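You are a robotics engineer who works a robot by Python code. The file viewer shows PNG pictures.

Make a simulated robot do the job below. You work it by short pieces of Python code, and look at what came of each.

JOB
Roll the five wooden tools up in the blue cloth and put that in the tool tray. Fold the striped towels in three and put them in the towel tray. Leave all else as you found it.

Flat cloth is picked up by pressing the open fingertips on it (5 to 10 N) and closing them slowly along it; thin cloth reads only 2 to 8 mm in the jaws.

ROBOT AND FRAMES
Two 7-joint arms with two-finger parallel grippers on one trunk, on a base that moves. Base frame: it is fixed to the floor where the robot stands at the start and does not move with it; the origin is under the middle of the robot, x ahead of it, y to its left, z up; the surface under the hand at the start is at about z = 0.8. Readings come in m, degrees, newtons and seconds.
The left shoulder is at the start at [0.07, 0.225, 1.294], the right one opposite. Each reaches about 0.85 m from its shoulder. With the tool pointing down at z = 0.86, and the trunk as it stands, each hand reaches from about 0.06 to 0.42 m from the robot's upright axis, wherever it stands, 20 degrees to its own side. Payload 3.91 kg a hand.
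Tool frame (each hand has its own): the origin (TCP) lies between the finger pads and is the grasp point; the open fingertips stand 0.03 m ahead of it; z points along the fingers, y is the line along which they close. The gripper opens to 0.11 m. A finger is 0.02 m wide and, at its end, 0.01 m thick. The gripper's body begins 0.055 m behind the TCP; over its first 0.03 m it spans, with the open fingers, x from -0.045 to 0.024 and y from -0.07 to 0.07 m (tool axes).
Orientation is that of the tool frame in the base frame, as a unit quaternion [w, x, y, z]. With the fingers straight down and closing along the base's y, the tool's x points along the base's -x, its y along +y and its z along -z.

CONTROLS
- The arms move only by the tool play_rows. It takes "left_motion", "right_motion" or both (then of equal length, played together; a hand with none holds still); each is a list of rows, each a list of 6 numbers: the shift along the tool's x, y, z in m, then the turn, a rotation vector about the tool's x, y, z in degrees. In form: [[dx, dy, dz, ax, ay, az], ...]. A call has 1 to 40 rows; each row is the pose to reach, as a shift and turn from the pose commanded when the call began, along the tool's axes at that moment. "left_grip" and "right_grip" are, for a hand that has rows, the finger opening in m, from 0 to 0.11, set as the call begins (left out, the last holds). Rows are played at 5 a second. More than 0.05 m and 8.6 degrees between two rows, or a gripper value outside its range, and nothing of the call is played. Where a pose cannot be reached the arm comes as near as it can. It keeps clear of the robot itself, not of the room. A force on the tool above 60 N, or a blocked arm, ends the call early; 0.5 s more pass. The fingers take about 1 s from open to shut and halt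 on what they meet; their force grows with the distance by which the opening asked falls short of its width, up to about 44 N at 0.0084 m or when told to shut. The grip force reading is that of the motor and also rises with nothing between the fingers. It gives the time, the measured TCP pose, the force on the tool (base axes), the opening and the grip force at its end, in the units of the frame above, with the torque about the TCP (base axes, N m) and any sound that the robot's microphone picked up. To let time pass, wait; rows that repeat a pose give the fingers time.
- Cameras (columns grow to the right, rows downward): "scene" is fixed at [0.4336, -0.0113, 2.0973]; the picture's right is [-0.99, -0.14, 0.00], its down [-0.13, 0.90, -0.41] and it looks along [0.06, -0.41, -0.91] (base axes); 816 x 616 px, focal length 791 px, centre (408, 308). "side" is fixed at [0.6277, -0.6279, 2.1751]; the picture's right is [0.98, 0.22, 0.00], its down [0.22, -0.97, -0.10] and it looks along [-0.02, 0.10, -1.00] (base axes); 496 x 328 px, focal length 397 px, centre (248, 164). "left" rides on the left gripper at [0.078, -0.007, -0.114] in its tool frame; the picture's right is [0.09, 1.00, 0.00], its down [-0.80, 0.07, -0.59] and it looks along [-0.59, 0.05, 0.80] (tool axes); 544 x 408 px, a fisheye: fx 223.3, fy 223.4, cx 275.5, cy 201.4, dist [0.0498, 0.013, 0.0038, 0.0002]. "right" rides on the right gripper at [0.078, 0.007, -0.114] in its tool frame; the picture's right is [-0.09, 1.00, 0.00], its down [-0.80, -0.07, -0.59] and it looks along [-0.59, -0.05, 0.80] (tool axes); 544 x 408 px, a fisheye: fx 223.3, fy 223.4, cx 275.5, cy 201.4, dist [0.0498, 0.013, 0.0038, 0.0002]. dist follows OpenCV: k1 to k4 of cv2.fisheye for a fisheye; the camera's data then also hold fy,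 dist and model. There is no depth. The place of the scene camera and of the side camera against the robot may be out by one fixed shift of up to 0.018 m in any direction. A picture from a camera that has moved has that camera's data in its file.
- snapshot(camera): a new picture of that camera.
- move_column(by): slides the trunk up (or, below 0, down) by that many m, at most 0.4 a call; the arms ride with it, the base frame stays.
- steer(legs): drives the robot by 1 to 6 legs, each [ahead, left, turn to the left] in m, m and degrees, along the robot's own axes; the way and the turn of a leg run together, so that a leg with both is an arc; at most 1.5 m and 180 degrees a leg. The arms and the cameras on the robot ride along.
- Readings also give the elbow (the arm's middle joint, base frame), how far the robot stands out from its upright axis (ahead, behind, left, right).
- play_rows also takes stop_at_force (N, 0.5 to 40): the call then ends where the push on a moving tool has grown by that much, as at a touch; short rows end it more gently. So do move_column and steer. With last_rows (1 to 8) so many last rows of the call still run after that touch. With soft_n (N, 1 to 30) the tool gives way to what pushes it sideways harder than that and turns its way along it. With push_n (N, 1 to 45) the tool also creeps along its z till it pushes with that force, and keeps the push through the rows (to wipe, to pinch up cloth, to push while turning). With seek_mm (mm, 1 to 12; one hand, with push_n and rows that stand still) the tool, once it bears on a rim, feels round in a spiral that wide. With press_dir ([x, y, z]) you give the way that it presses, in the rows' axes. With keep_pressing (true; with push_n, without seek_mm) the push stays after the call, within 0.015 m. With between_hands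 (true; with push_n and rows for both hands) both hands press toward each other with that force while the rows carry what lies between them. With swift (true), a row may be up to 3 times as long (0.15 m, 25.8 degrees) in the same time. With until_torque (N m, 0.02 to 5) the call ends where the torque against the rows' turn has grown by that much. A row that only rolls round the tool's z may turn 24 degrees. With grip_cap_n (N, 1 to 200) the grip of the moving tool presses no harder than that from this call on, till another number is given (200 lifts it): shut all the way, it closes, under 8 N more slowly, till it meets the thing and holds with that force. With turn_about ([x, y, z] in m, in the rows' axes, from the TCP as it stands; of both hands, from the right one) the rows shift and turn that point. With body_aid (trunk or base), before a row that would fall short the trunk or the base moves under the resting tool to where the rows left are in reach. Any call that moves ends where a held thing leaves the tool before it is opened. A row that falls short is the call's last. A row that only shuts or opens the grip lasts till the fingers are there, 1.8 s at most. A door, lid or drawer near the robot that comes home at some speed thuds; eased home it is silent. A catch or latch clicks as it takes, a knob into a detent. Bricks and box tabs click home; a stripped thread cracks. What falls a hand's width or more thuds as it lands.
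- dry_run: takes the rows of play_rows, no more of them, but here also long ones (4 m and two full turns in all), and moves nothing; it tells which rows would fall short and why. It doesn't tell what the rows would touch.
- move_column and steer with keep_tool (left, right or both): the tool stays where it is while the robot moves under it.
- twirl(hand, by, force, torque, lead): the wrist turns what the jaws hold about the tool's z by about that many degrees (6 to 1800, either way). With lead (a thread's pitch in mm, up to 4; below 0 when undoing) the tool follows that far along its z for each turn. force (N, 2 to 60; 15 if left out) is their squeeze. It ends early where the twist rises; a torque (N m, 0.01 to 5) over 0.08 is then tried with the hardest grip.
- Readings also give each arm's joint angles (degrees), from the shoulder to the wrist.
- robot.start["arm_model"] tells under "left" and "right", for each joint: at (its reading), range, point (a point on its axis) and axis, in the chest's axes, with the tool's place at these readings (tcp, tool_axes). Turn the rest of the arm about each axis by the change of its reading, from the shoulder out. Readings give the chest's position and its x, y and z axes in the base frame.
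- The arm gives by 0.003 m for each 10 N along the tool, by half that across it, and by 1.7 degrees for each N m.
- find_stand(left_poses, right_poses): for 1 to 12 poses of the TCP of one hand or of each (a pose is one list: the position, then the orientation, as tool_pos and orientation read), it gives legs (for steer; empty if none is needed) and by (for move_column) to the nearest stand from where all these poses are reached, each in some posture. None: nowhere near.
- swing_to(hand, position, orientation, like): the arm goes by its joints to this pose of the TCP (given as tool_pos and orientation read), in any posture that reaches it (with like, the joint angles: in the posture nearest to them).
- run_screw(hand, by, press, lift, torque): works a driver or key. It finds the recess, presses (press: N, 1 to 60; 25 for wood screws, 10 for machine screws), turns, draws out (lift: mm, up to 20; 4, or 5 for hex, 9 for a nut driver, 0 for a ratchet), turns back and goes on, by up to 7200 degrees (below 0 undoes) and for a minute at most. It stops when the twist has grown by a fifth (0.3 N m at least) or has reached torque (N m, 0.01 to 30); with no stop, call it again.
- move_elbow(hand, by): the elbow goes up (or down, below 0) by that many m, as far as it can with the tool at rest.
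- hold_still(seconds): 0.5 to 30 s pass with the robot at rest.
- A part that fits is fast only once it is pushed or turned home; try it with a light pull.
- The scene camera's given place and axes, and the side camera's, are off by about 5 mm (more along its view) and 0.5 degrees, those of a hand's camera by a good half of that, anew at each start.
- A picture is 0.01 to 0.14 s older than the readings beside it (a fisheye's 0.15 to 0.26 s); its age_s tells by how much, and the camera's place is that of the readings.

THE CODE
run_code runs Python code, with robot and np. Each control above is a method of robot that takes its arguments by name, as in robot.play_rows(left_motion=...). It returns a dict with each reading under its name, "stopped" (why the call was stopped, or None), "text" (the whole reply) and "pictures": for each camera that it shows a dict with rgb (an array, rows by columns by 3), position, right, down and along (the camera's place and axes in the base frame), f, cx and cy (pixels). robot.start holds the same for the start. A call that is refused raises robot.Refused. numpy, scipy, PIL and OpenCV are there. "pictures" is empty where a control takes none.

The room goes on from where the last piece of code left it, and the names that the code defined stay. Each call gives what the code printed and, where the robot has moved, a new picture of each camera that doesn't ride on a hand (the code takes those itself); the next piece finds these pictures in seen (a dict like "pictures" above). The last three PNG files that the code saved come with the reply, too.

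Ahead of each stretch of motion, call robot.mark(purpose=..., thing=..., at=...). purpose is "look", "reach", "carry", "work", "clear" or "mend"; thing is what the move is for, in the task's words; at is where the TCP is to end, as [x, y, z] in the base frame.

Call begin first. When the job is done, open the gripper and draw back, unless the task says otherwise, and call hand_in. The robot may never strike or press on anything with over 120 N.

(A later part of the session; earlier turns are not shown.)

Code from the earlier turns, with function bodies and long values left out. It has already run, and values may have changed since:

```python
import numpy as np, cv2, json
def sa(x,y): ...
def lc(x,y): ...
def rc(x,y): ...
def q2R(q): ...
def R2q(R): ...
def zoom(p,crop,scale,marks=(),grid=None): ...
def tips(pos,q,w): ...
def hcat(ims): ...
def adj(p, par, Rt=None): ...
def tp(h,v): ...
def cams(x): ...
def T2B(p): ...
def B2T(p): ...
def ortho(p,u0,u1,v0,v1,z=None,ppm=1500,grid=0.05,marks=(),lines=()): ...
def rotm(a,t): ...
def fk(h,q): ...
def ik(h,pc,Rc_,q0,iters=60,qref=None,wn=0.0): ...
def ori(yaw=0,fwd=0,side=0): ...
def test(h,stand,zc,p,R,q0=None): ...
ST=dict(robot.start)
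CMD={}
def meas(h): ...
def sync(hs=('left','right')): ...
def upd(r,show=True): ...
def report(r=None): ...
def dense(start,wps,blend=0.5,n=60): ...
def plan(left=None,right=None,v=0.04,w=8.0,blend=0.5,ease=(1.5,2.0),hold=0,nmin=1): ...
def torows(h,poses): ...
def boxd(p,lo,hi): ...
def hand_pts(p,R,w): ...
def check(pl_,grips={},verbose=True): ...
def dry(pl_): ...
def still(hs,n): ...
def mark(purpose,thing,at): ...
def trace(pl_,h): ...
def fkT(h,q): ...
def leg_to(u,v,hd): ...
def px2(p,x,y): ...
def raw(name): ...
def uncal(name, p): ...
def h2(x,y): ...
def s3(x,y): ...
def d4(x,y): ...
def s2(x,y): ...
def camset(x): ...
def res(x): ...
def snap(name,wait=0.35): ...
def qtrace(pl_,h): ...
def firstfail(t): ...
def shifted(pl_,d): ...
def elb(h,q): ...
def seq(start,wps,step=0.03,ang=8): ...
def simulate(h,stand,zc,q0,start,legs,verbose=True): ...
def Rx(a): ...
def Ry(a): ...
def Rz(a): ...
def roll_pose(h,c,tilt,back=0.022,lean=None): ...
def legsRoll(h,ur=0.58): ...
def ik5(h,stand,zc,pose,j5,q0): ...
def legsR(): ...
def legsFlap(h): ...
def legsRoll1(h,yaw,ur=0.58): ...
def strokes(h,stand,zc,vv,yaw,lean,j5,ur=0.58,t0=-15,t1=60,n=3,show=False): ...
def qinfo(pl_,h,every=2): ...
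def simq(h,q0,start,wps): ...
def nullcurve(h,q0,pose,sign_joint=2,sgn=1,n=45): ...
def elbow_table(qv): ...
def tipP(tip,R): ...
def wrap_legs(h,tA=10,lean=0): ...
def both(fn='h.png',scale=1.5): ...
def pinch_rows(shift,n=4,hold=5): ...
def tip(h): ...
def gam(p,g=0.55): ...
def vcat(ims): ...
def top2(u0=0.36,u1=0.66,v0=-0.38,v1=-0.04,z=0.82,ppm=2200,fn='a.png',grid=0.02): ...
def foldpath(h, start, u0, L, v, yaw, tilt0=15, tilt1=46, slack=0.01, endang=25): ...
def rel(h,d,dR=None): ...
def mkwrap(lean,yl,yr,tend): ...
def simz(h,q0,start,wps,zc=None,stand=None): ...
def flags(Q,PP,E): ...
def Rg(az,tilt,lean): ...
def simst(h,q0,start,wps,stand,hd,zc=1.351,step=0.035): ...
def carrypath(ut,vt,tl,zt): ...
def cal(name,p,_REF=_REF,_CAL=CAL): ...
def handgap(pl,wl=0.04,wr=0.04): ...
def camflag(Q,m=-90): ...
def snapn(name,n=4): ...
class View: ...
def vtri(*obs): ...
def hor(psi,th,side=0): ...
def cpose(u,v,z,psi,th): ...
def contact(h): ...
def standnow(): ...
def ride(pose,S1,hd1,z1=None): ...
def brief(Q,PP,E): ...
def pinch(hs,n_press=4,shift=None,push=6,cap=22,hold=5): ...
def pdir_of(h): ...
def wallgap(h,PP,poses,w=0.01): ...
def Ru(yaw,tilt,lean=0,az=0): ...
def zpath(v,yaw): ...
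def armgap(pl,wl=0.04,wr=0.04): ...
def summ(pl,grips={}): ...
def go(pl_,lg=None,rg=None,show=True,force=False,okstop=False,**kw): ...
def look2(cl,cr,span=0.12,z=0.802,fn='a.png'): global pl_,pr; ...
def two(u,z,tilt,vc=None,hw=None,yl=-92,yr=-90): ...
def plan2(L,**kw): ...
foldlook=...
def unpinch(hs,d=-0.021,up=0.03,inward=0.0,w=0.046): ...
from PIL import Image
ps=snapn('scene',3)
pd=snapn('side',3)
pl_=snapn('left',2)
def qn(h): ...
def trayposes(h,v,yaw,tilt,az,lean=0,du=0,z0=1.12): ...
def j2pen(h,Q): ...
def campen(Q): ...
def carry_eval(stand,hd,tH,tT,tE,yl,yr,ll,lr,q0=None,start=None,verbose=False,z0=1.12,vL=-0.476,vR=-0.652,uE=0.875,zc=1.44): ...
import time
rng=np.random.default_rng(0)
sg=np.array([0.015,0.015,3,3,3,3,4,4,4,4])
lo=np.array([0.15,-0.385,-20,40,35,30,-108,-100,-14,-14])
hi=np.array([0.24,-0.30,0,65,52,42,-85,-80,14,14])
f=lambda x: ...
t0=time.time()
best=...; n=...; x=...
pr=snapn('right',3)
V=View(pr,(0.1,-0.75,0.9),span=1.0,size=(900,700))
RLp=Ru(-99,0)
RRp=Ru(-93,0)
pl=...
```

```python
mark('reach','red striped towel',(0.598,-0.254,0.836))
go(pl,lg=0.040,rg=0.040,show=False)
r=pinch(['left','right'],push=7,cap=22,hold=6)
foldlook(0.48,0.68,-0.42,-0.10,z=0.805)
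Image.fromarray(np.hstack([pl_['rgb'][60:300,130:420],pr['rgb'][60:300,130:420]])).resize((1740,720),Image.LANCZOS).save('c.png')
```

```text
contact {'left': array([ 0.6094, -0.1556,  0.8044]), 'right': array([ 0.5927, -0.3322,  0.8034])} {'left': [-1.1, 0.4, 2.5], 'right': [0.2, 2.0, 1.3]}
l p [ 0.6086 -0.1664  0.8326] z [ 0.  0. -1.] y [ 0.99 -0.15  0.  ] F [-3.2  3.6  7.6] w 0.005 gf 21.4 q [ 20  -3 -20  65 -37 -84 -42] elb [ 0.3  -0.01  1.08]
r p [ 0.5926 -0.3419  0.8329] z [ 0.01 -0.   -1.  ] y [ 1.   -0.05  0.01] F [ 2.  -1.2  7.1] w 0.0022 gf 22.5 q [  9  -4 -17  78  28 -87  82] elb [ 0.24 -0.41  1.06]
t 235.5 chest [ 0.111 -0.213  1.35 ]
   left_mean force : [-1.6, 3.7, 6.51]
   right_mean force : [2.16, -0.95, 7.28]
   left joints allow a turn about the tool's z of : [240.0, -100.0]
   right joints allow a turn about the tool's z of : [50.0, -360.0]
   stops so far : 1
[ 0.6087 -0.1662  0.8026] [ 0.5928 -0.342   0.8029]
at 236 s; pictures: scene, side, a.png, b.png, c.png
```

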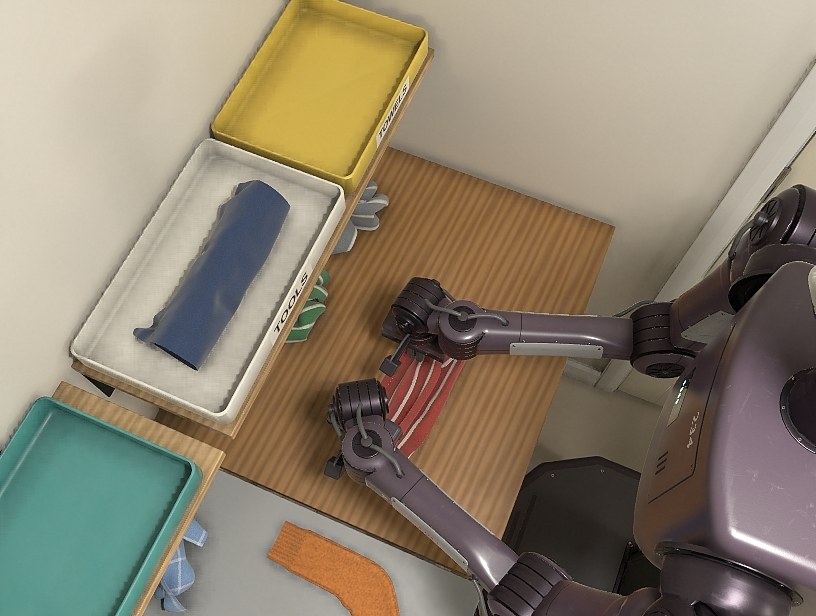

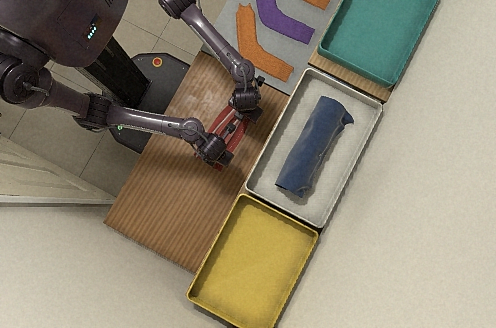

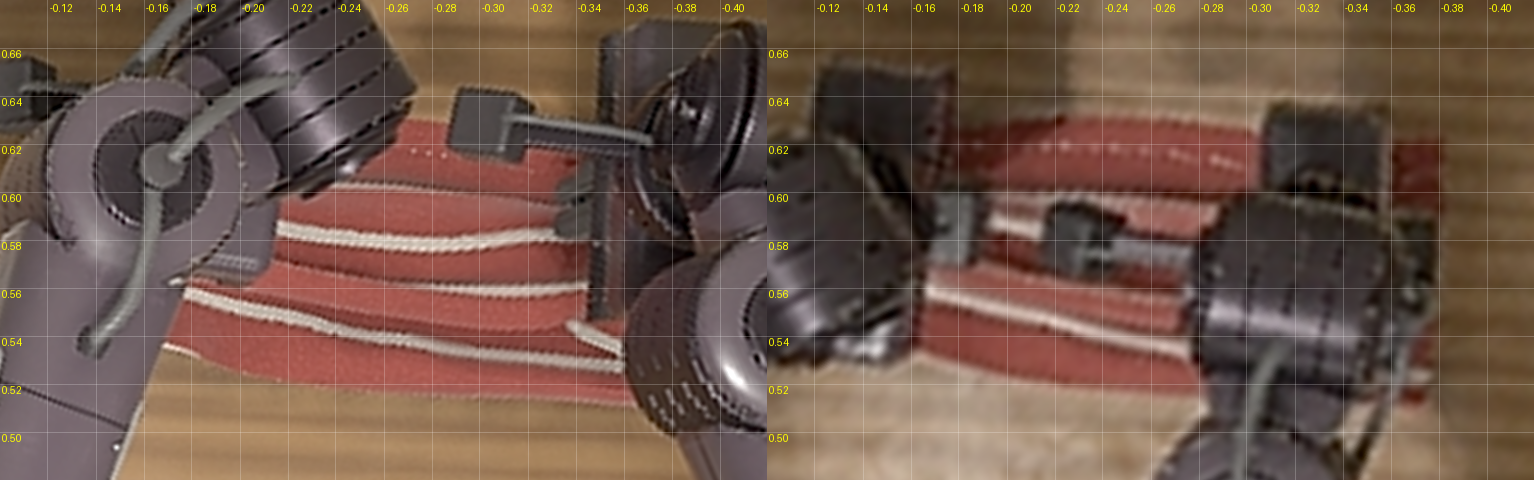

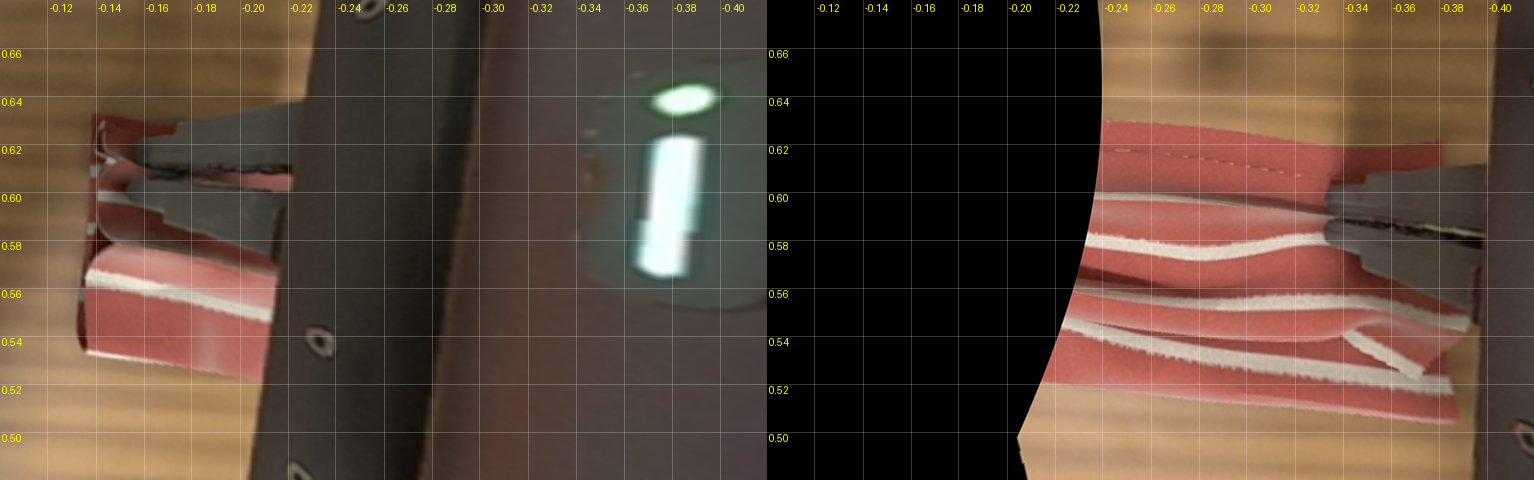

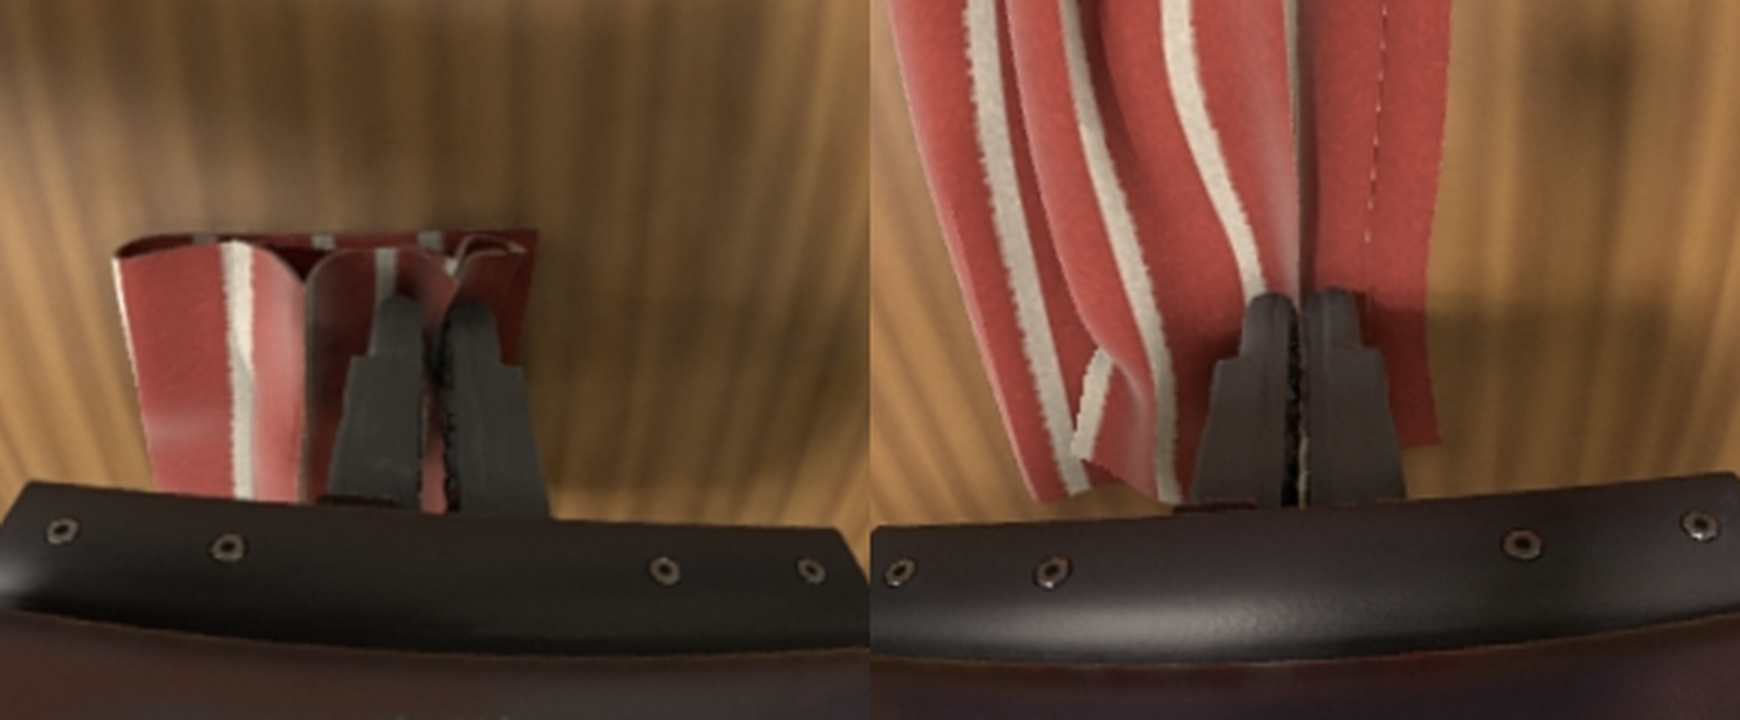

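```python
RIMS=[([0.731,-0.712,1.10],[0.739,-0.423,1.159]),([0.731,-0.430,1.10],[0.951,-0.405,1.159]),([0.731,-0.714,1.10],[0.951,-0.705,1.159]),([0.945,-0.712,1.10],[0.97,-0.423,1.159]),([0.723,-0.41,1.09],[0.95,-0.04,1.17])]
def body_pts(p,R):
    B=[[x,y,z] for x in(-0.045,-0.02,0,0.024) for y in np.linspace(-0.072,0.072,9) for z in(-0.055,-0.07,-0.085,-0.115)]
    C=[[x,y,z] for x in(0.07,0.098) for y in(-0.02,0.02) for z in(-0.10,-0.14)]
    return p+np.array(B+C)@R.T
def rimgap(poses):
    g=9
    for p,R in poses:
        P=body_pts(p,R)
        for lo_,hi_ in RIMS: g=min(g,np.linalg.norm(np.maximum(0,np.maximum(np.array(lo_)-P,P-np.array(hi_))),axis=1).min())
    return g
def zpath(uf,zf,tH,tB,tE):
    return [(uf-0.02,zf+0.255,tH),(uf-0.02,zf+0.208,tH-3),(uf-0.15,zf+0.10,tB),(uf-0.10,zf+0.10,tB),(uf-0.065,zf+0.085,(tB+tE)/2),(uf-0.04,zf+0.06,tE+2),(uf-0.025,zf+0.03,tE),(uf-0.01,zf+0.10,tB)]
def fl_eval(stand,hd,tH,tB,tE,yl,yr,ll,lr,verbose=False,vL=-0.480,vR=-0.654,zf=1.12,uf=0.905,zc=1.44):
    s0,h0,zc0=standnow(); pen=0; res={}
    for h,vt,yaw,ln,v0,u0 in (('left',vL,yl,ll,-0.168,0.55),('right',vR,yr,lr,-0.342,0.53)):
        st=tipP((u0,v0,0.803),Ru(-95,4)); q=qn(h)
        Rh=Rz(h0-hd); hov=tipP((0.74,vt+0.06,1.395),Ru(yaw,tH+4,ln))
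        top=(np.array([s0[0],s0[1],zc0-zc])+Rh@(hov[0]-np.array([stand[0],stand[1],0])),Rh@hov[1])
        tp=top[0]+top[1][:,2]*0.03
        lift=[st,tipP((0.58,v0,0.92),Ru(yaw*0.5-46,tH*0.25,ln*0.3)),tipP((min(0.64,tp[0]),v0*0.6+tp[1]*0.4,1.10),Ru(yaw,tH*0.6,ln*0.7,(h0-hd)*0.6)),top]
        Q0,PP0,E0=simst(h,q,CMD[h],lift,s0,h0,zc0)
        W=[tipP((u,vt,z),Ru(yaw,t,ln)) for u,z,t in zpath(uf,zf,tH,tB,tE)]
        Q,PP,E=simst(h,Q0[-1],hov,W,stand,hd,zc)
        QQ=np.vstack([Q0,Q]); wg=wallgap(h,PP,W+[hov]); eg=PP[:,3,1].min()-0.06+0.735; rg=rimgap(W[2:])
        pen+=300*max(E,E0)+max(0,-110-QQ[:,5].min())*0.5+j2pen(h,QQ)+campen(QQ)+300*max(0,0.06-eg)+300*max(0,0.03-wg)+300*max(0,tp[0]-0.675)+0.02*np.abs(np.diff(QQ,axis=0)).sum()/7+500*max(0,0.012-rg)+0.3*max(0,Q[:,5].max()+25)+0.2*max(0,40-QQ[:,3].min())
        res[h]=(lift,hov,W)
        if verbose: print(h,'top',tp.round(3),'lift',brief(Q0,PP0,E0),'\n    tray',brief(Q,PP,E),'J6<%.0f'%Q[:,5].max(),'wall %.3f rim %.3f'%(wg,rg))
    return pen,res
x=np.array([0.19,-0.38,0,68,55,42,-103,-90,-8,-4.]); 
lo=np.array([0.15,-0.39,-15,50,40,32,-108,-100,-14,-14]); hi=np.array([0.24,-0.30,0,85,65,50,-85,-80,14,14])
f=lambda x:fl_eval((x[0],x[1]),*x[2:])[0]+0.05*(abs(x[6]+90)+abs(x[7]+90)+abs(x[8])+abs(x[9]))+0.03*abs(x[8]-x[9])+0.03*abs(x[2])+0.02*(x[3]+x[4]+x[5]-150)
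t0=time.time(); best=f(x); n=0
while time.time()-t0<80:
    y=np.clip(x+sg*rng.normal(size=10)*(rng.random(10)<0.35),lo,hi); c=f(y); n+=1
    if c<best: best,x=c,y
print(n,best,x.round(3)); fl_eval((x[0],x[1]),*x[2:],verbose=True); XF=x.copy()
```

```text
760 4.733141332685249 [  0.181  -0.335   0.     79.418  40.     34.618 -89.819 -89.883 -13.322  -5.096]
left top [ 0.668 -0.299  1.305] lift [ 82.  23. -84. 118. -12. -82.   7.] J2>-0 J6>-86 |J5|<36 J4>76 ev 0.00 sh 0.122 
    tray [ 66. -11. -45.  50. -42. -59.  -4.] J2>-11 J6>-77 |J5|<53 J4>49 ev -0.18 sh 0.107 J6<-58 wall 0.231 rim 0.015
right top [ 0.667 -0.473  1.305] lift [  4.  -1.   2. 140.   7. -60.  83.] J2>-2 J6>-87 |J5|<40 J4>87 ev -0.57 sh 0.137 
    tray [ 36.   6.   9.  87.  -9. -82.  91.] J2>-5 J6>-90 |J5|<12 J4>86 ev -0.59 sh 0.110 J6<-53 wall 0.044 rim 0.027
at 236 s; pictures: none, as the robot has not moved
```

```python
mark('mend','red striped towel',(0.532,-0.254,0.85))
sync()
RLn=Ru(-97,4); RRn=Ru(-93,4)
pL,RL_=CMD['left']; pR,RR_=CMD['right']
pre={'left':[(pL+[0,0,0.002],RL_),(pL+[0,0,0.004],RL_),(pL+[0,0,0.006],RL_),(pL+[0,0,0.008],RL_)],
     'right':[(pR+[0.008,0,0.002],RR_),(pR+[0.014,0,0.003],RR_),(pR+[0.014,0,0.005],RR_),(pR+[0.014,0,0.008],RR_)]}
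C0=dict(CMD)
for h in pre: CMD[h]=pre[h][-1]
p2=plan(left=[tipP((0.603,-0.167,0.842),RL_),tipP((0.548,-0.170,0.842),RLn),tipP((0.541,-0.170,0.826),RLn)],right=[tipP((0.600,-0.342,0.842),RR_),tipP((0.527,-0.342,0.842),RRn),tipP((0.521,-0.342,0.826),RRn)],v=0.03,ease=(0.8,1.5))
CMD.update(C0)
pl={h:pre[h]+p2[h] for h in pre}
summ(pl,{'left':0.03,'right':0.03})
r=go(pl,lg=0.030,rg=0.030,show=False)
foldlook(0.48,0.68,-0.42,-0.10,z=0.805)
Image.fromarray(np.hstack([pl_['rgb'][60:300,130:420],pr['rgb'][60:300,130:420]])).resize((1740,720),Image.LANCZOS).save('c.png')
```

```text
check left 9 rows {'shelf': 0.078, 'wall': 0.507, 'back': 0.277, 'body_z': 0.089, 'tip_z': 0.004, 'err': 0.0} q_end [  6.   0. -23.  87. -39. -88. -35.]
 check right 9 rows {'shelf': 0.082, 'wall': 0.224, 'back': 0.281, 'body_z': 0.089, 'tip_z': 0.005, 'err': 0.0} q_end [ -5.   3. -23.  98.  33. -88.  83.]
     left minJ2 -5 (J1 18) minJ6 -92 |J5| 40 |J3| 23 J4 64-87 J7 -42..-35 elbv -0.018 
     right minJ2 -5 (J1 12) minJ6 -93 |J5| 33 |J3| 24 J4 74-99 J7 81..84 elbv -0.446 
     gap (np.float64(0.025), 1)
[ 0.541 -0.17   0.826] [ 0.521 -0.342  0.826]
at 238 s; pictures: scene, side, a.png, b.png, c.png
```

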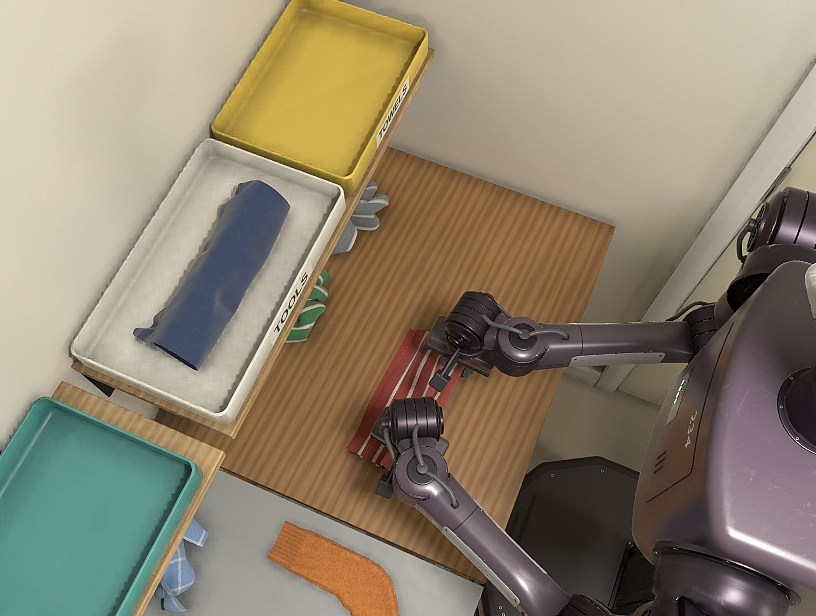

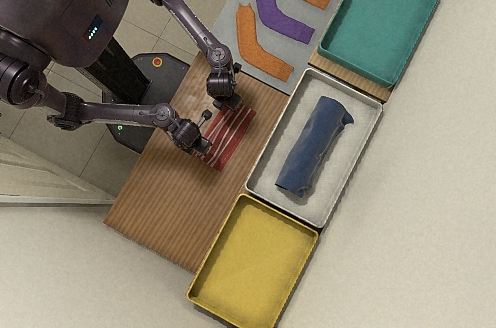

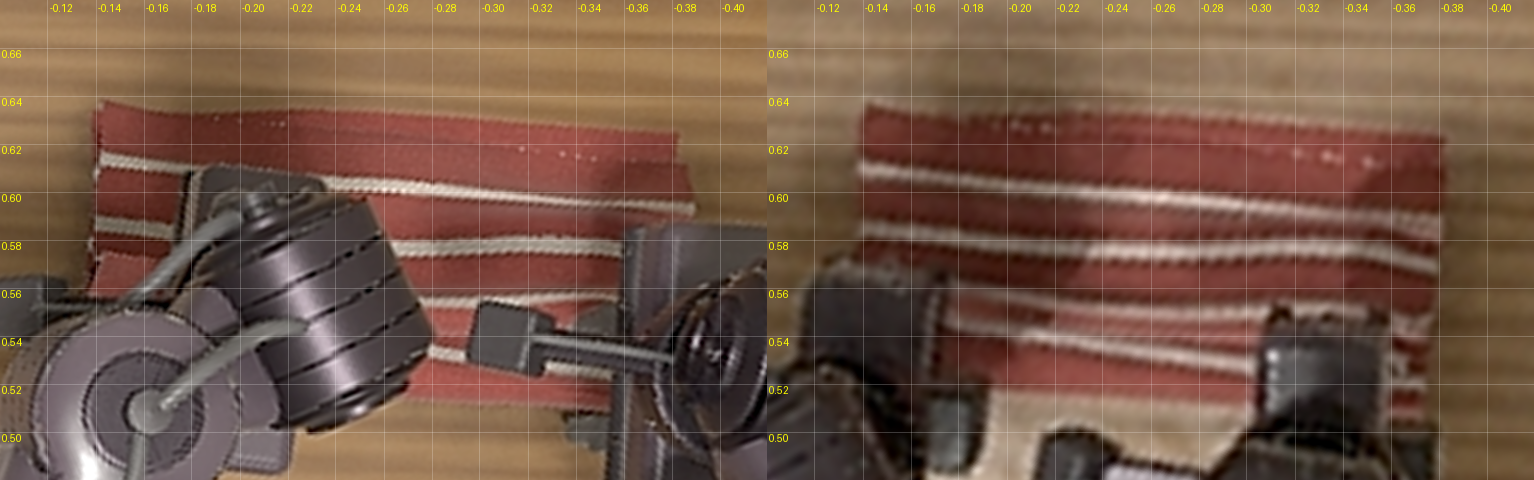

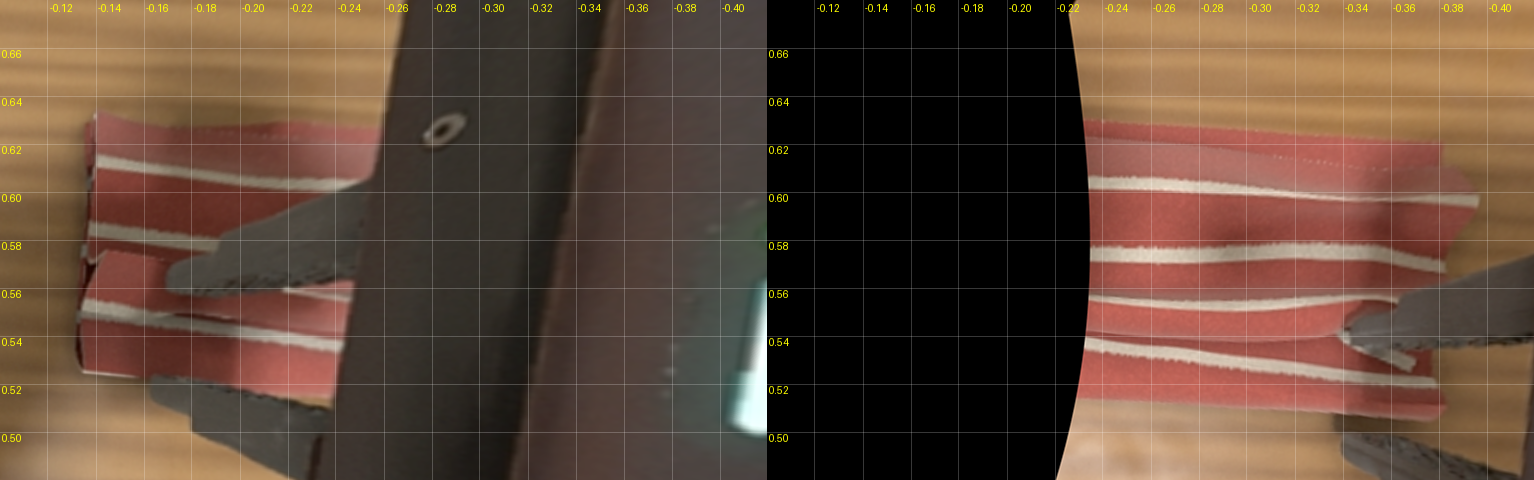

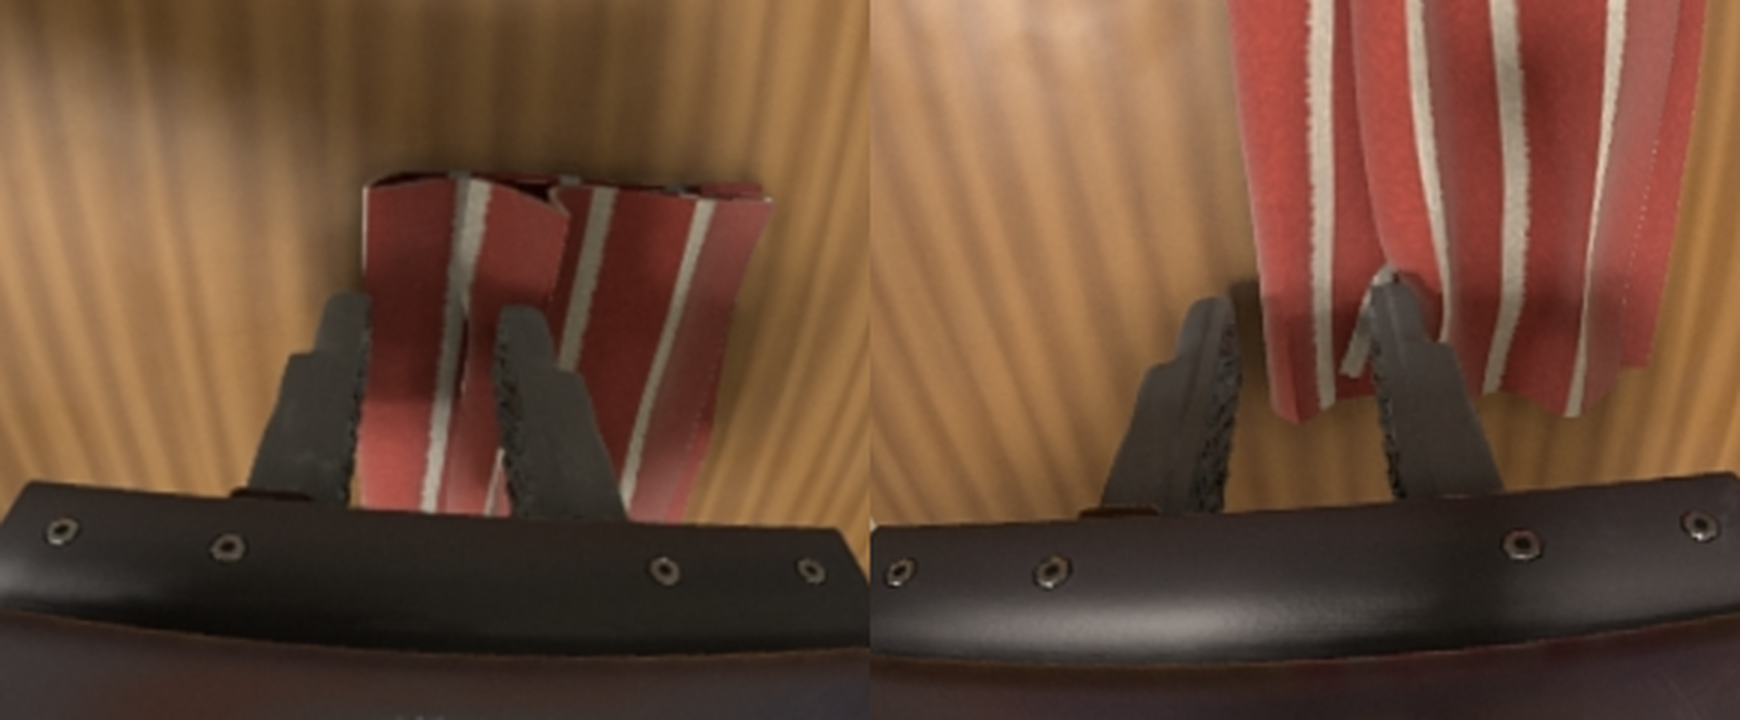

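```python
mark('reach','red striped towel',(0.54,-0.256,0.832))
pl=plan(left=[tipP((0.532,-0.170,0.818),RLn),tipP((0.532,-0.170,0.808),RLn)],right=[tipP((0.5195,-0.342,0.818),RRn),tipP((0.5195,-0.342,0.808),RRn)],v=0.02,ease=(0.6,0.8))
go(pl,show=False)
r=pinch(['left','right'],shift={'left':(0.012,0,0),'right':(0.012,0,0)},push=6,cap=22,hold=4)
foldlook(0.48,0.68,-0.42,-0.10,z=0.805)
Image.fromarray(np.hstack([pl_['rgb'][60:300,130:420],pr['rgb'][60:300,130:420]])).resize((1740,720),Image.LANCZOS).save('c.png')
```

```text
contact {'left': array([ 0.5325, -0.1591,  0.8016]), 'right': array([ 0.5189, -0.332 ,  0.8019])} {'left': [0.7, 2.5, 6.0], 'right': [-0.5, -1.5, 6.2]}
l p [ 0.5408 -0.1693  0.8321] z [ 0.08 -0.   -1.  ] y [ 0.99 -0.12  0.08] F [-3.2 -0.1  6.4] w 0.0021 gf 43.5 q [  7   3 -26  84 -37 -83 -34] elb [0.23 0.02 1.06]
r p [ 0.5289 -0.3405  0.8339] z [ 0.07 -0.   -1.  ] y [ 1.   -0.05  0.07] F [-1.5  2.2  9.9] w 0.0022 gf 44.3 q [ -4   0 -22  93  33 -85  82] elb [ 0.18 -0.43  1.05]
t 241.4 chest [ 0.11  -0.212  1.35 ]
   left_mean force : [-2.65, 0.56, 6.21]
   right_mean force : [-1.21, 0.74, 7.64]
   left joints allow a turn about the tool's z of : [250.0, -180.0]
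   right joints allow a turn about the tool's z of : [60.0, -360.0]
   stops so far : 1
[ 0.5431 -0.1694  0.8022] [ 0.5309 -0.3406  0.804 ]
at 241 s; pictures: scene, side, a.png, b.png, c.png
```

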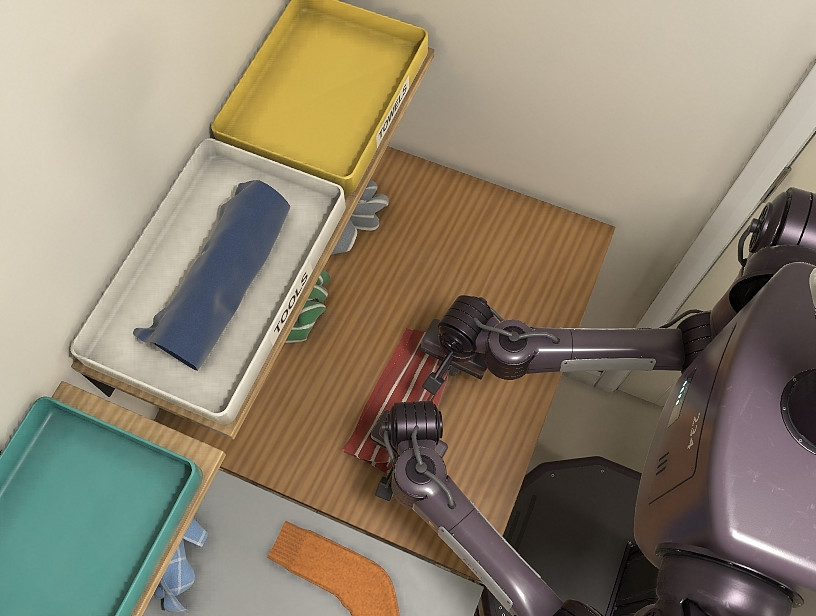

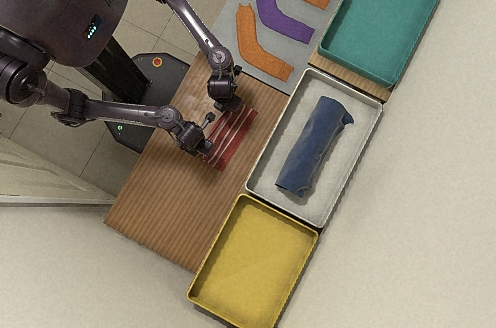

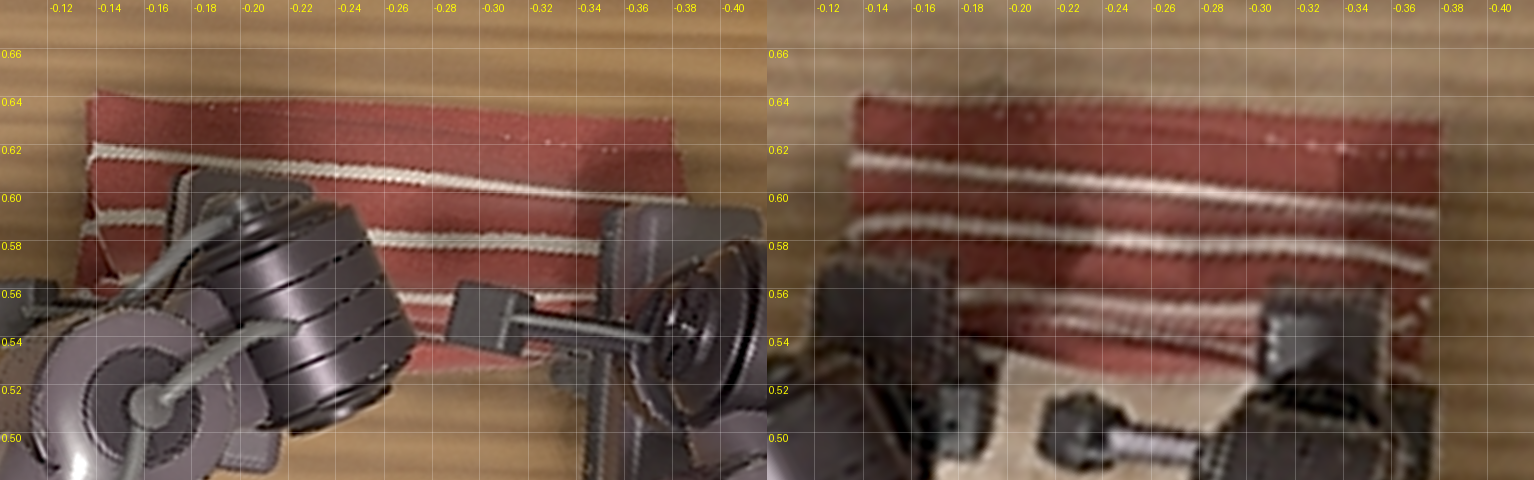

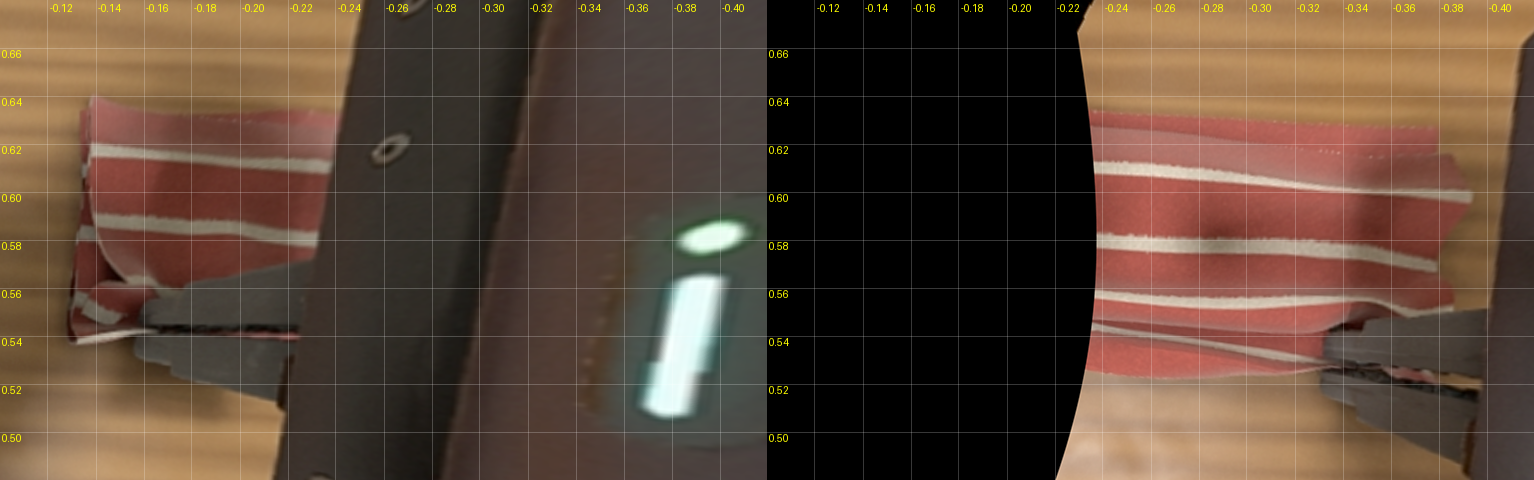

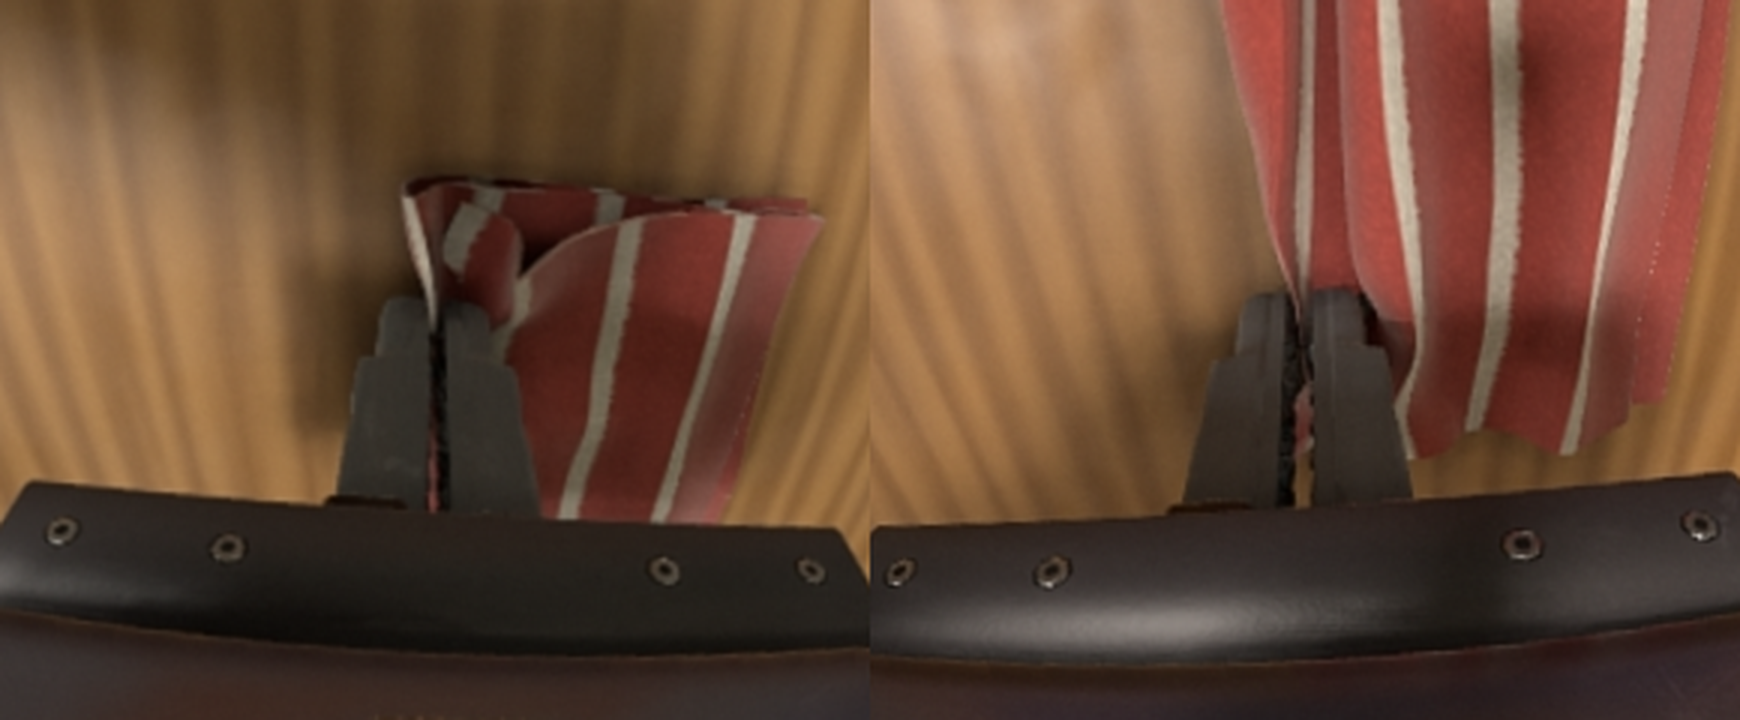

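```python
mark('carry','red striped towel',(0.535,-0.255,0.92))
r=robot.move_column(by=0.088); upd(r); sync()
ps=snapn('scene',3); pd=snapn('side',3); pl_=snapn('left',3); pr=snapn('right',3)
Image.fromarray(np.hstack([pl_['rgb'],pr['rgb']])).resize((1632,612),Image.LANCZOS).save('c.png')
hcat([View(p,(0.58,-0.255,0.85),span=0.4,size=(800,700)).im for p in (ps,pd)]).save('a.png')
```

```text
l p [ 0.5414 -0.1686  0.9175] z [ 0.07 -0.   -1.  ] y [ 0.99 -0.12  0.07] F [-0.9  1.6 -0.7] w 0.0022 gf 22.2 q [  7   3 -26  83 -38 -83 -33] elb [0.23 0.02 1.14]
r p [ 0.5286 -0.3416  0.9175] z [ 0.07 -0.   -1.  ] y [ 1.   -0.05  0.07] F [ 1.   1.6 -0.1] w 0.0022 gf 21.9 q [ -4   0 -21  93  33 -84  81] elb [ 0.17 -0.43  1.14]
t 243.1 chest [ 0.113 -0.212  1.438]
   stops so far : 1
at 243 s; pictures: scene, side, c.png, a.png
```

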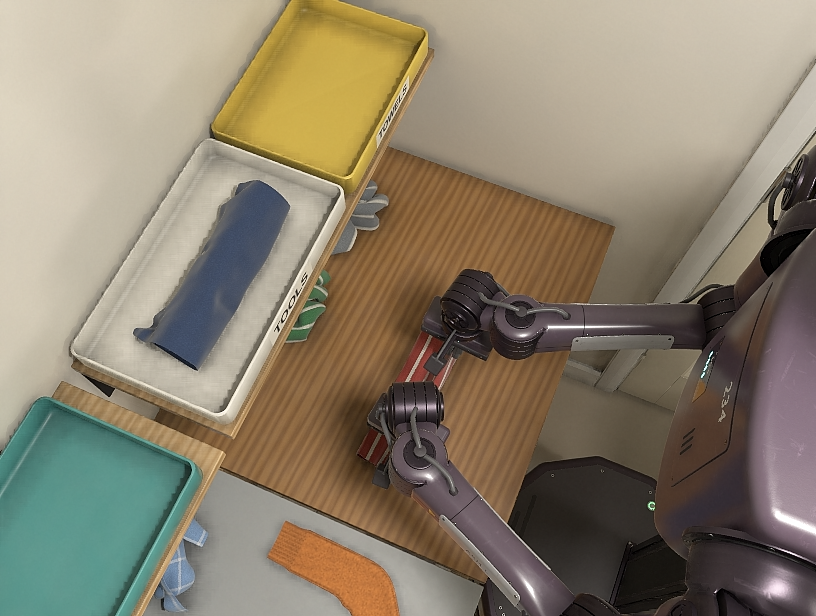

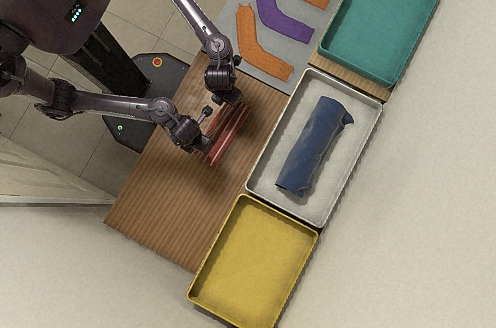

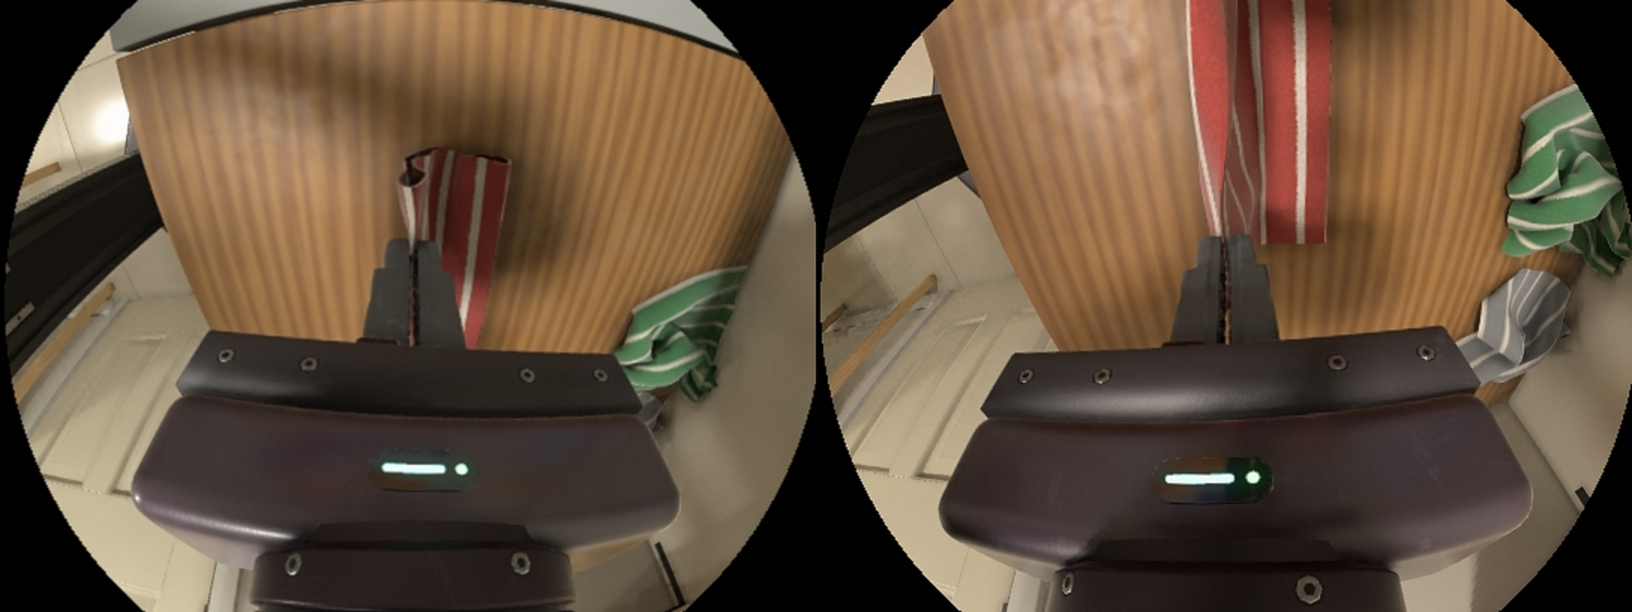

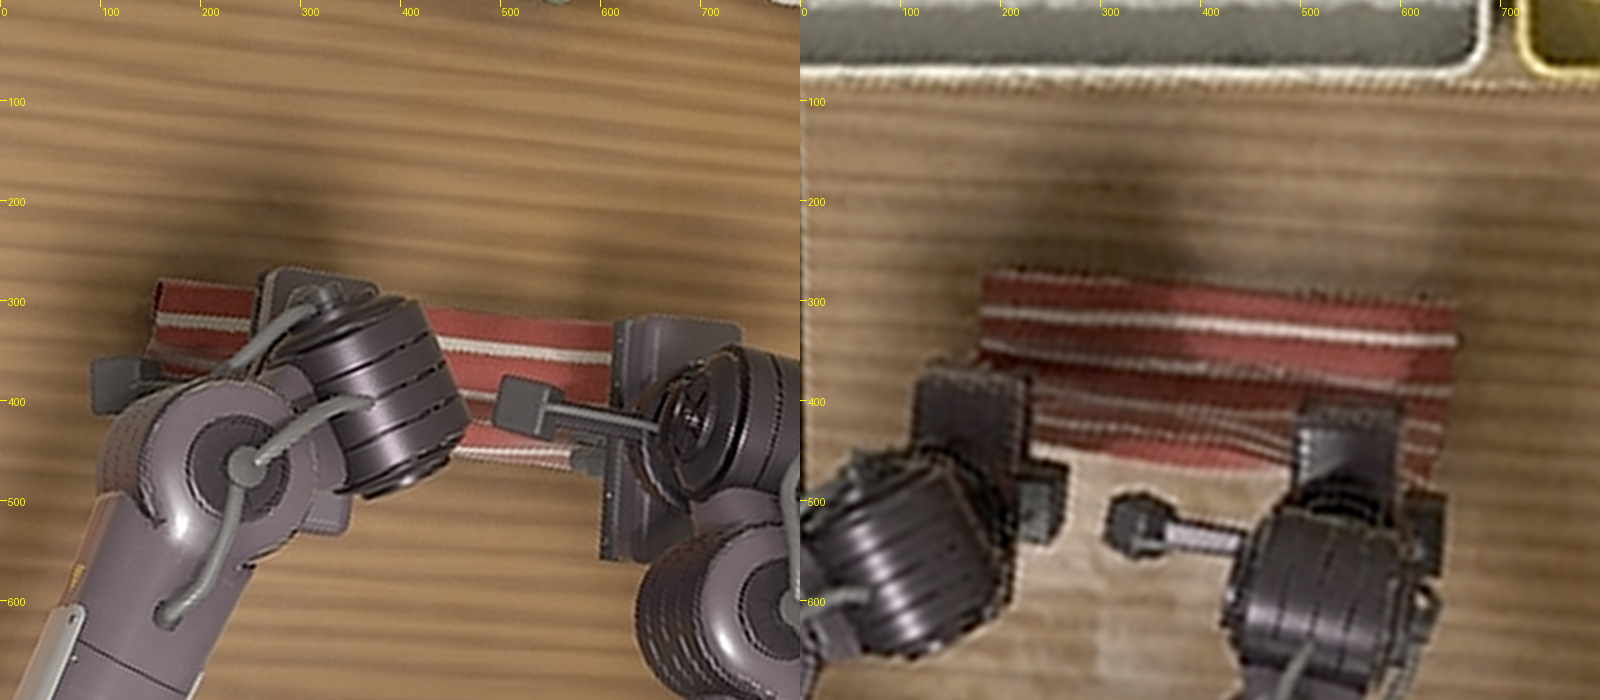

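```python
pl_=snapn('left',4); pr=snapn('right',4)
hcat([Image.fromarray(gam(pl_,0.75)['rgb'].astype(np.uint8)[80:240,235:365]).resize((780,960),Image.BICUBIC),Image.fromarray(gam(pr,0.75)['rgb'].astype(np.uint8)[0:190,220:370]).resize((758,960),Image.BICUBIC)]).save('a.png')
hcat([View(p,(0.56,-0.255,0.85),span=0.28,size=(900,600)).im for p in (pd,)]).save('b.png')
```

```text
at 243 s; pictures: a.png, b.png
```

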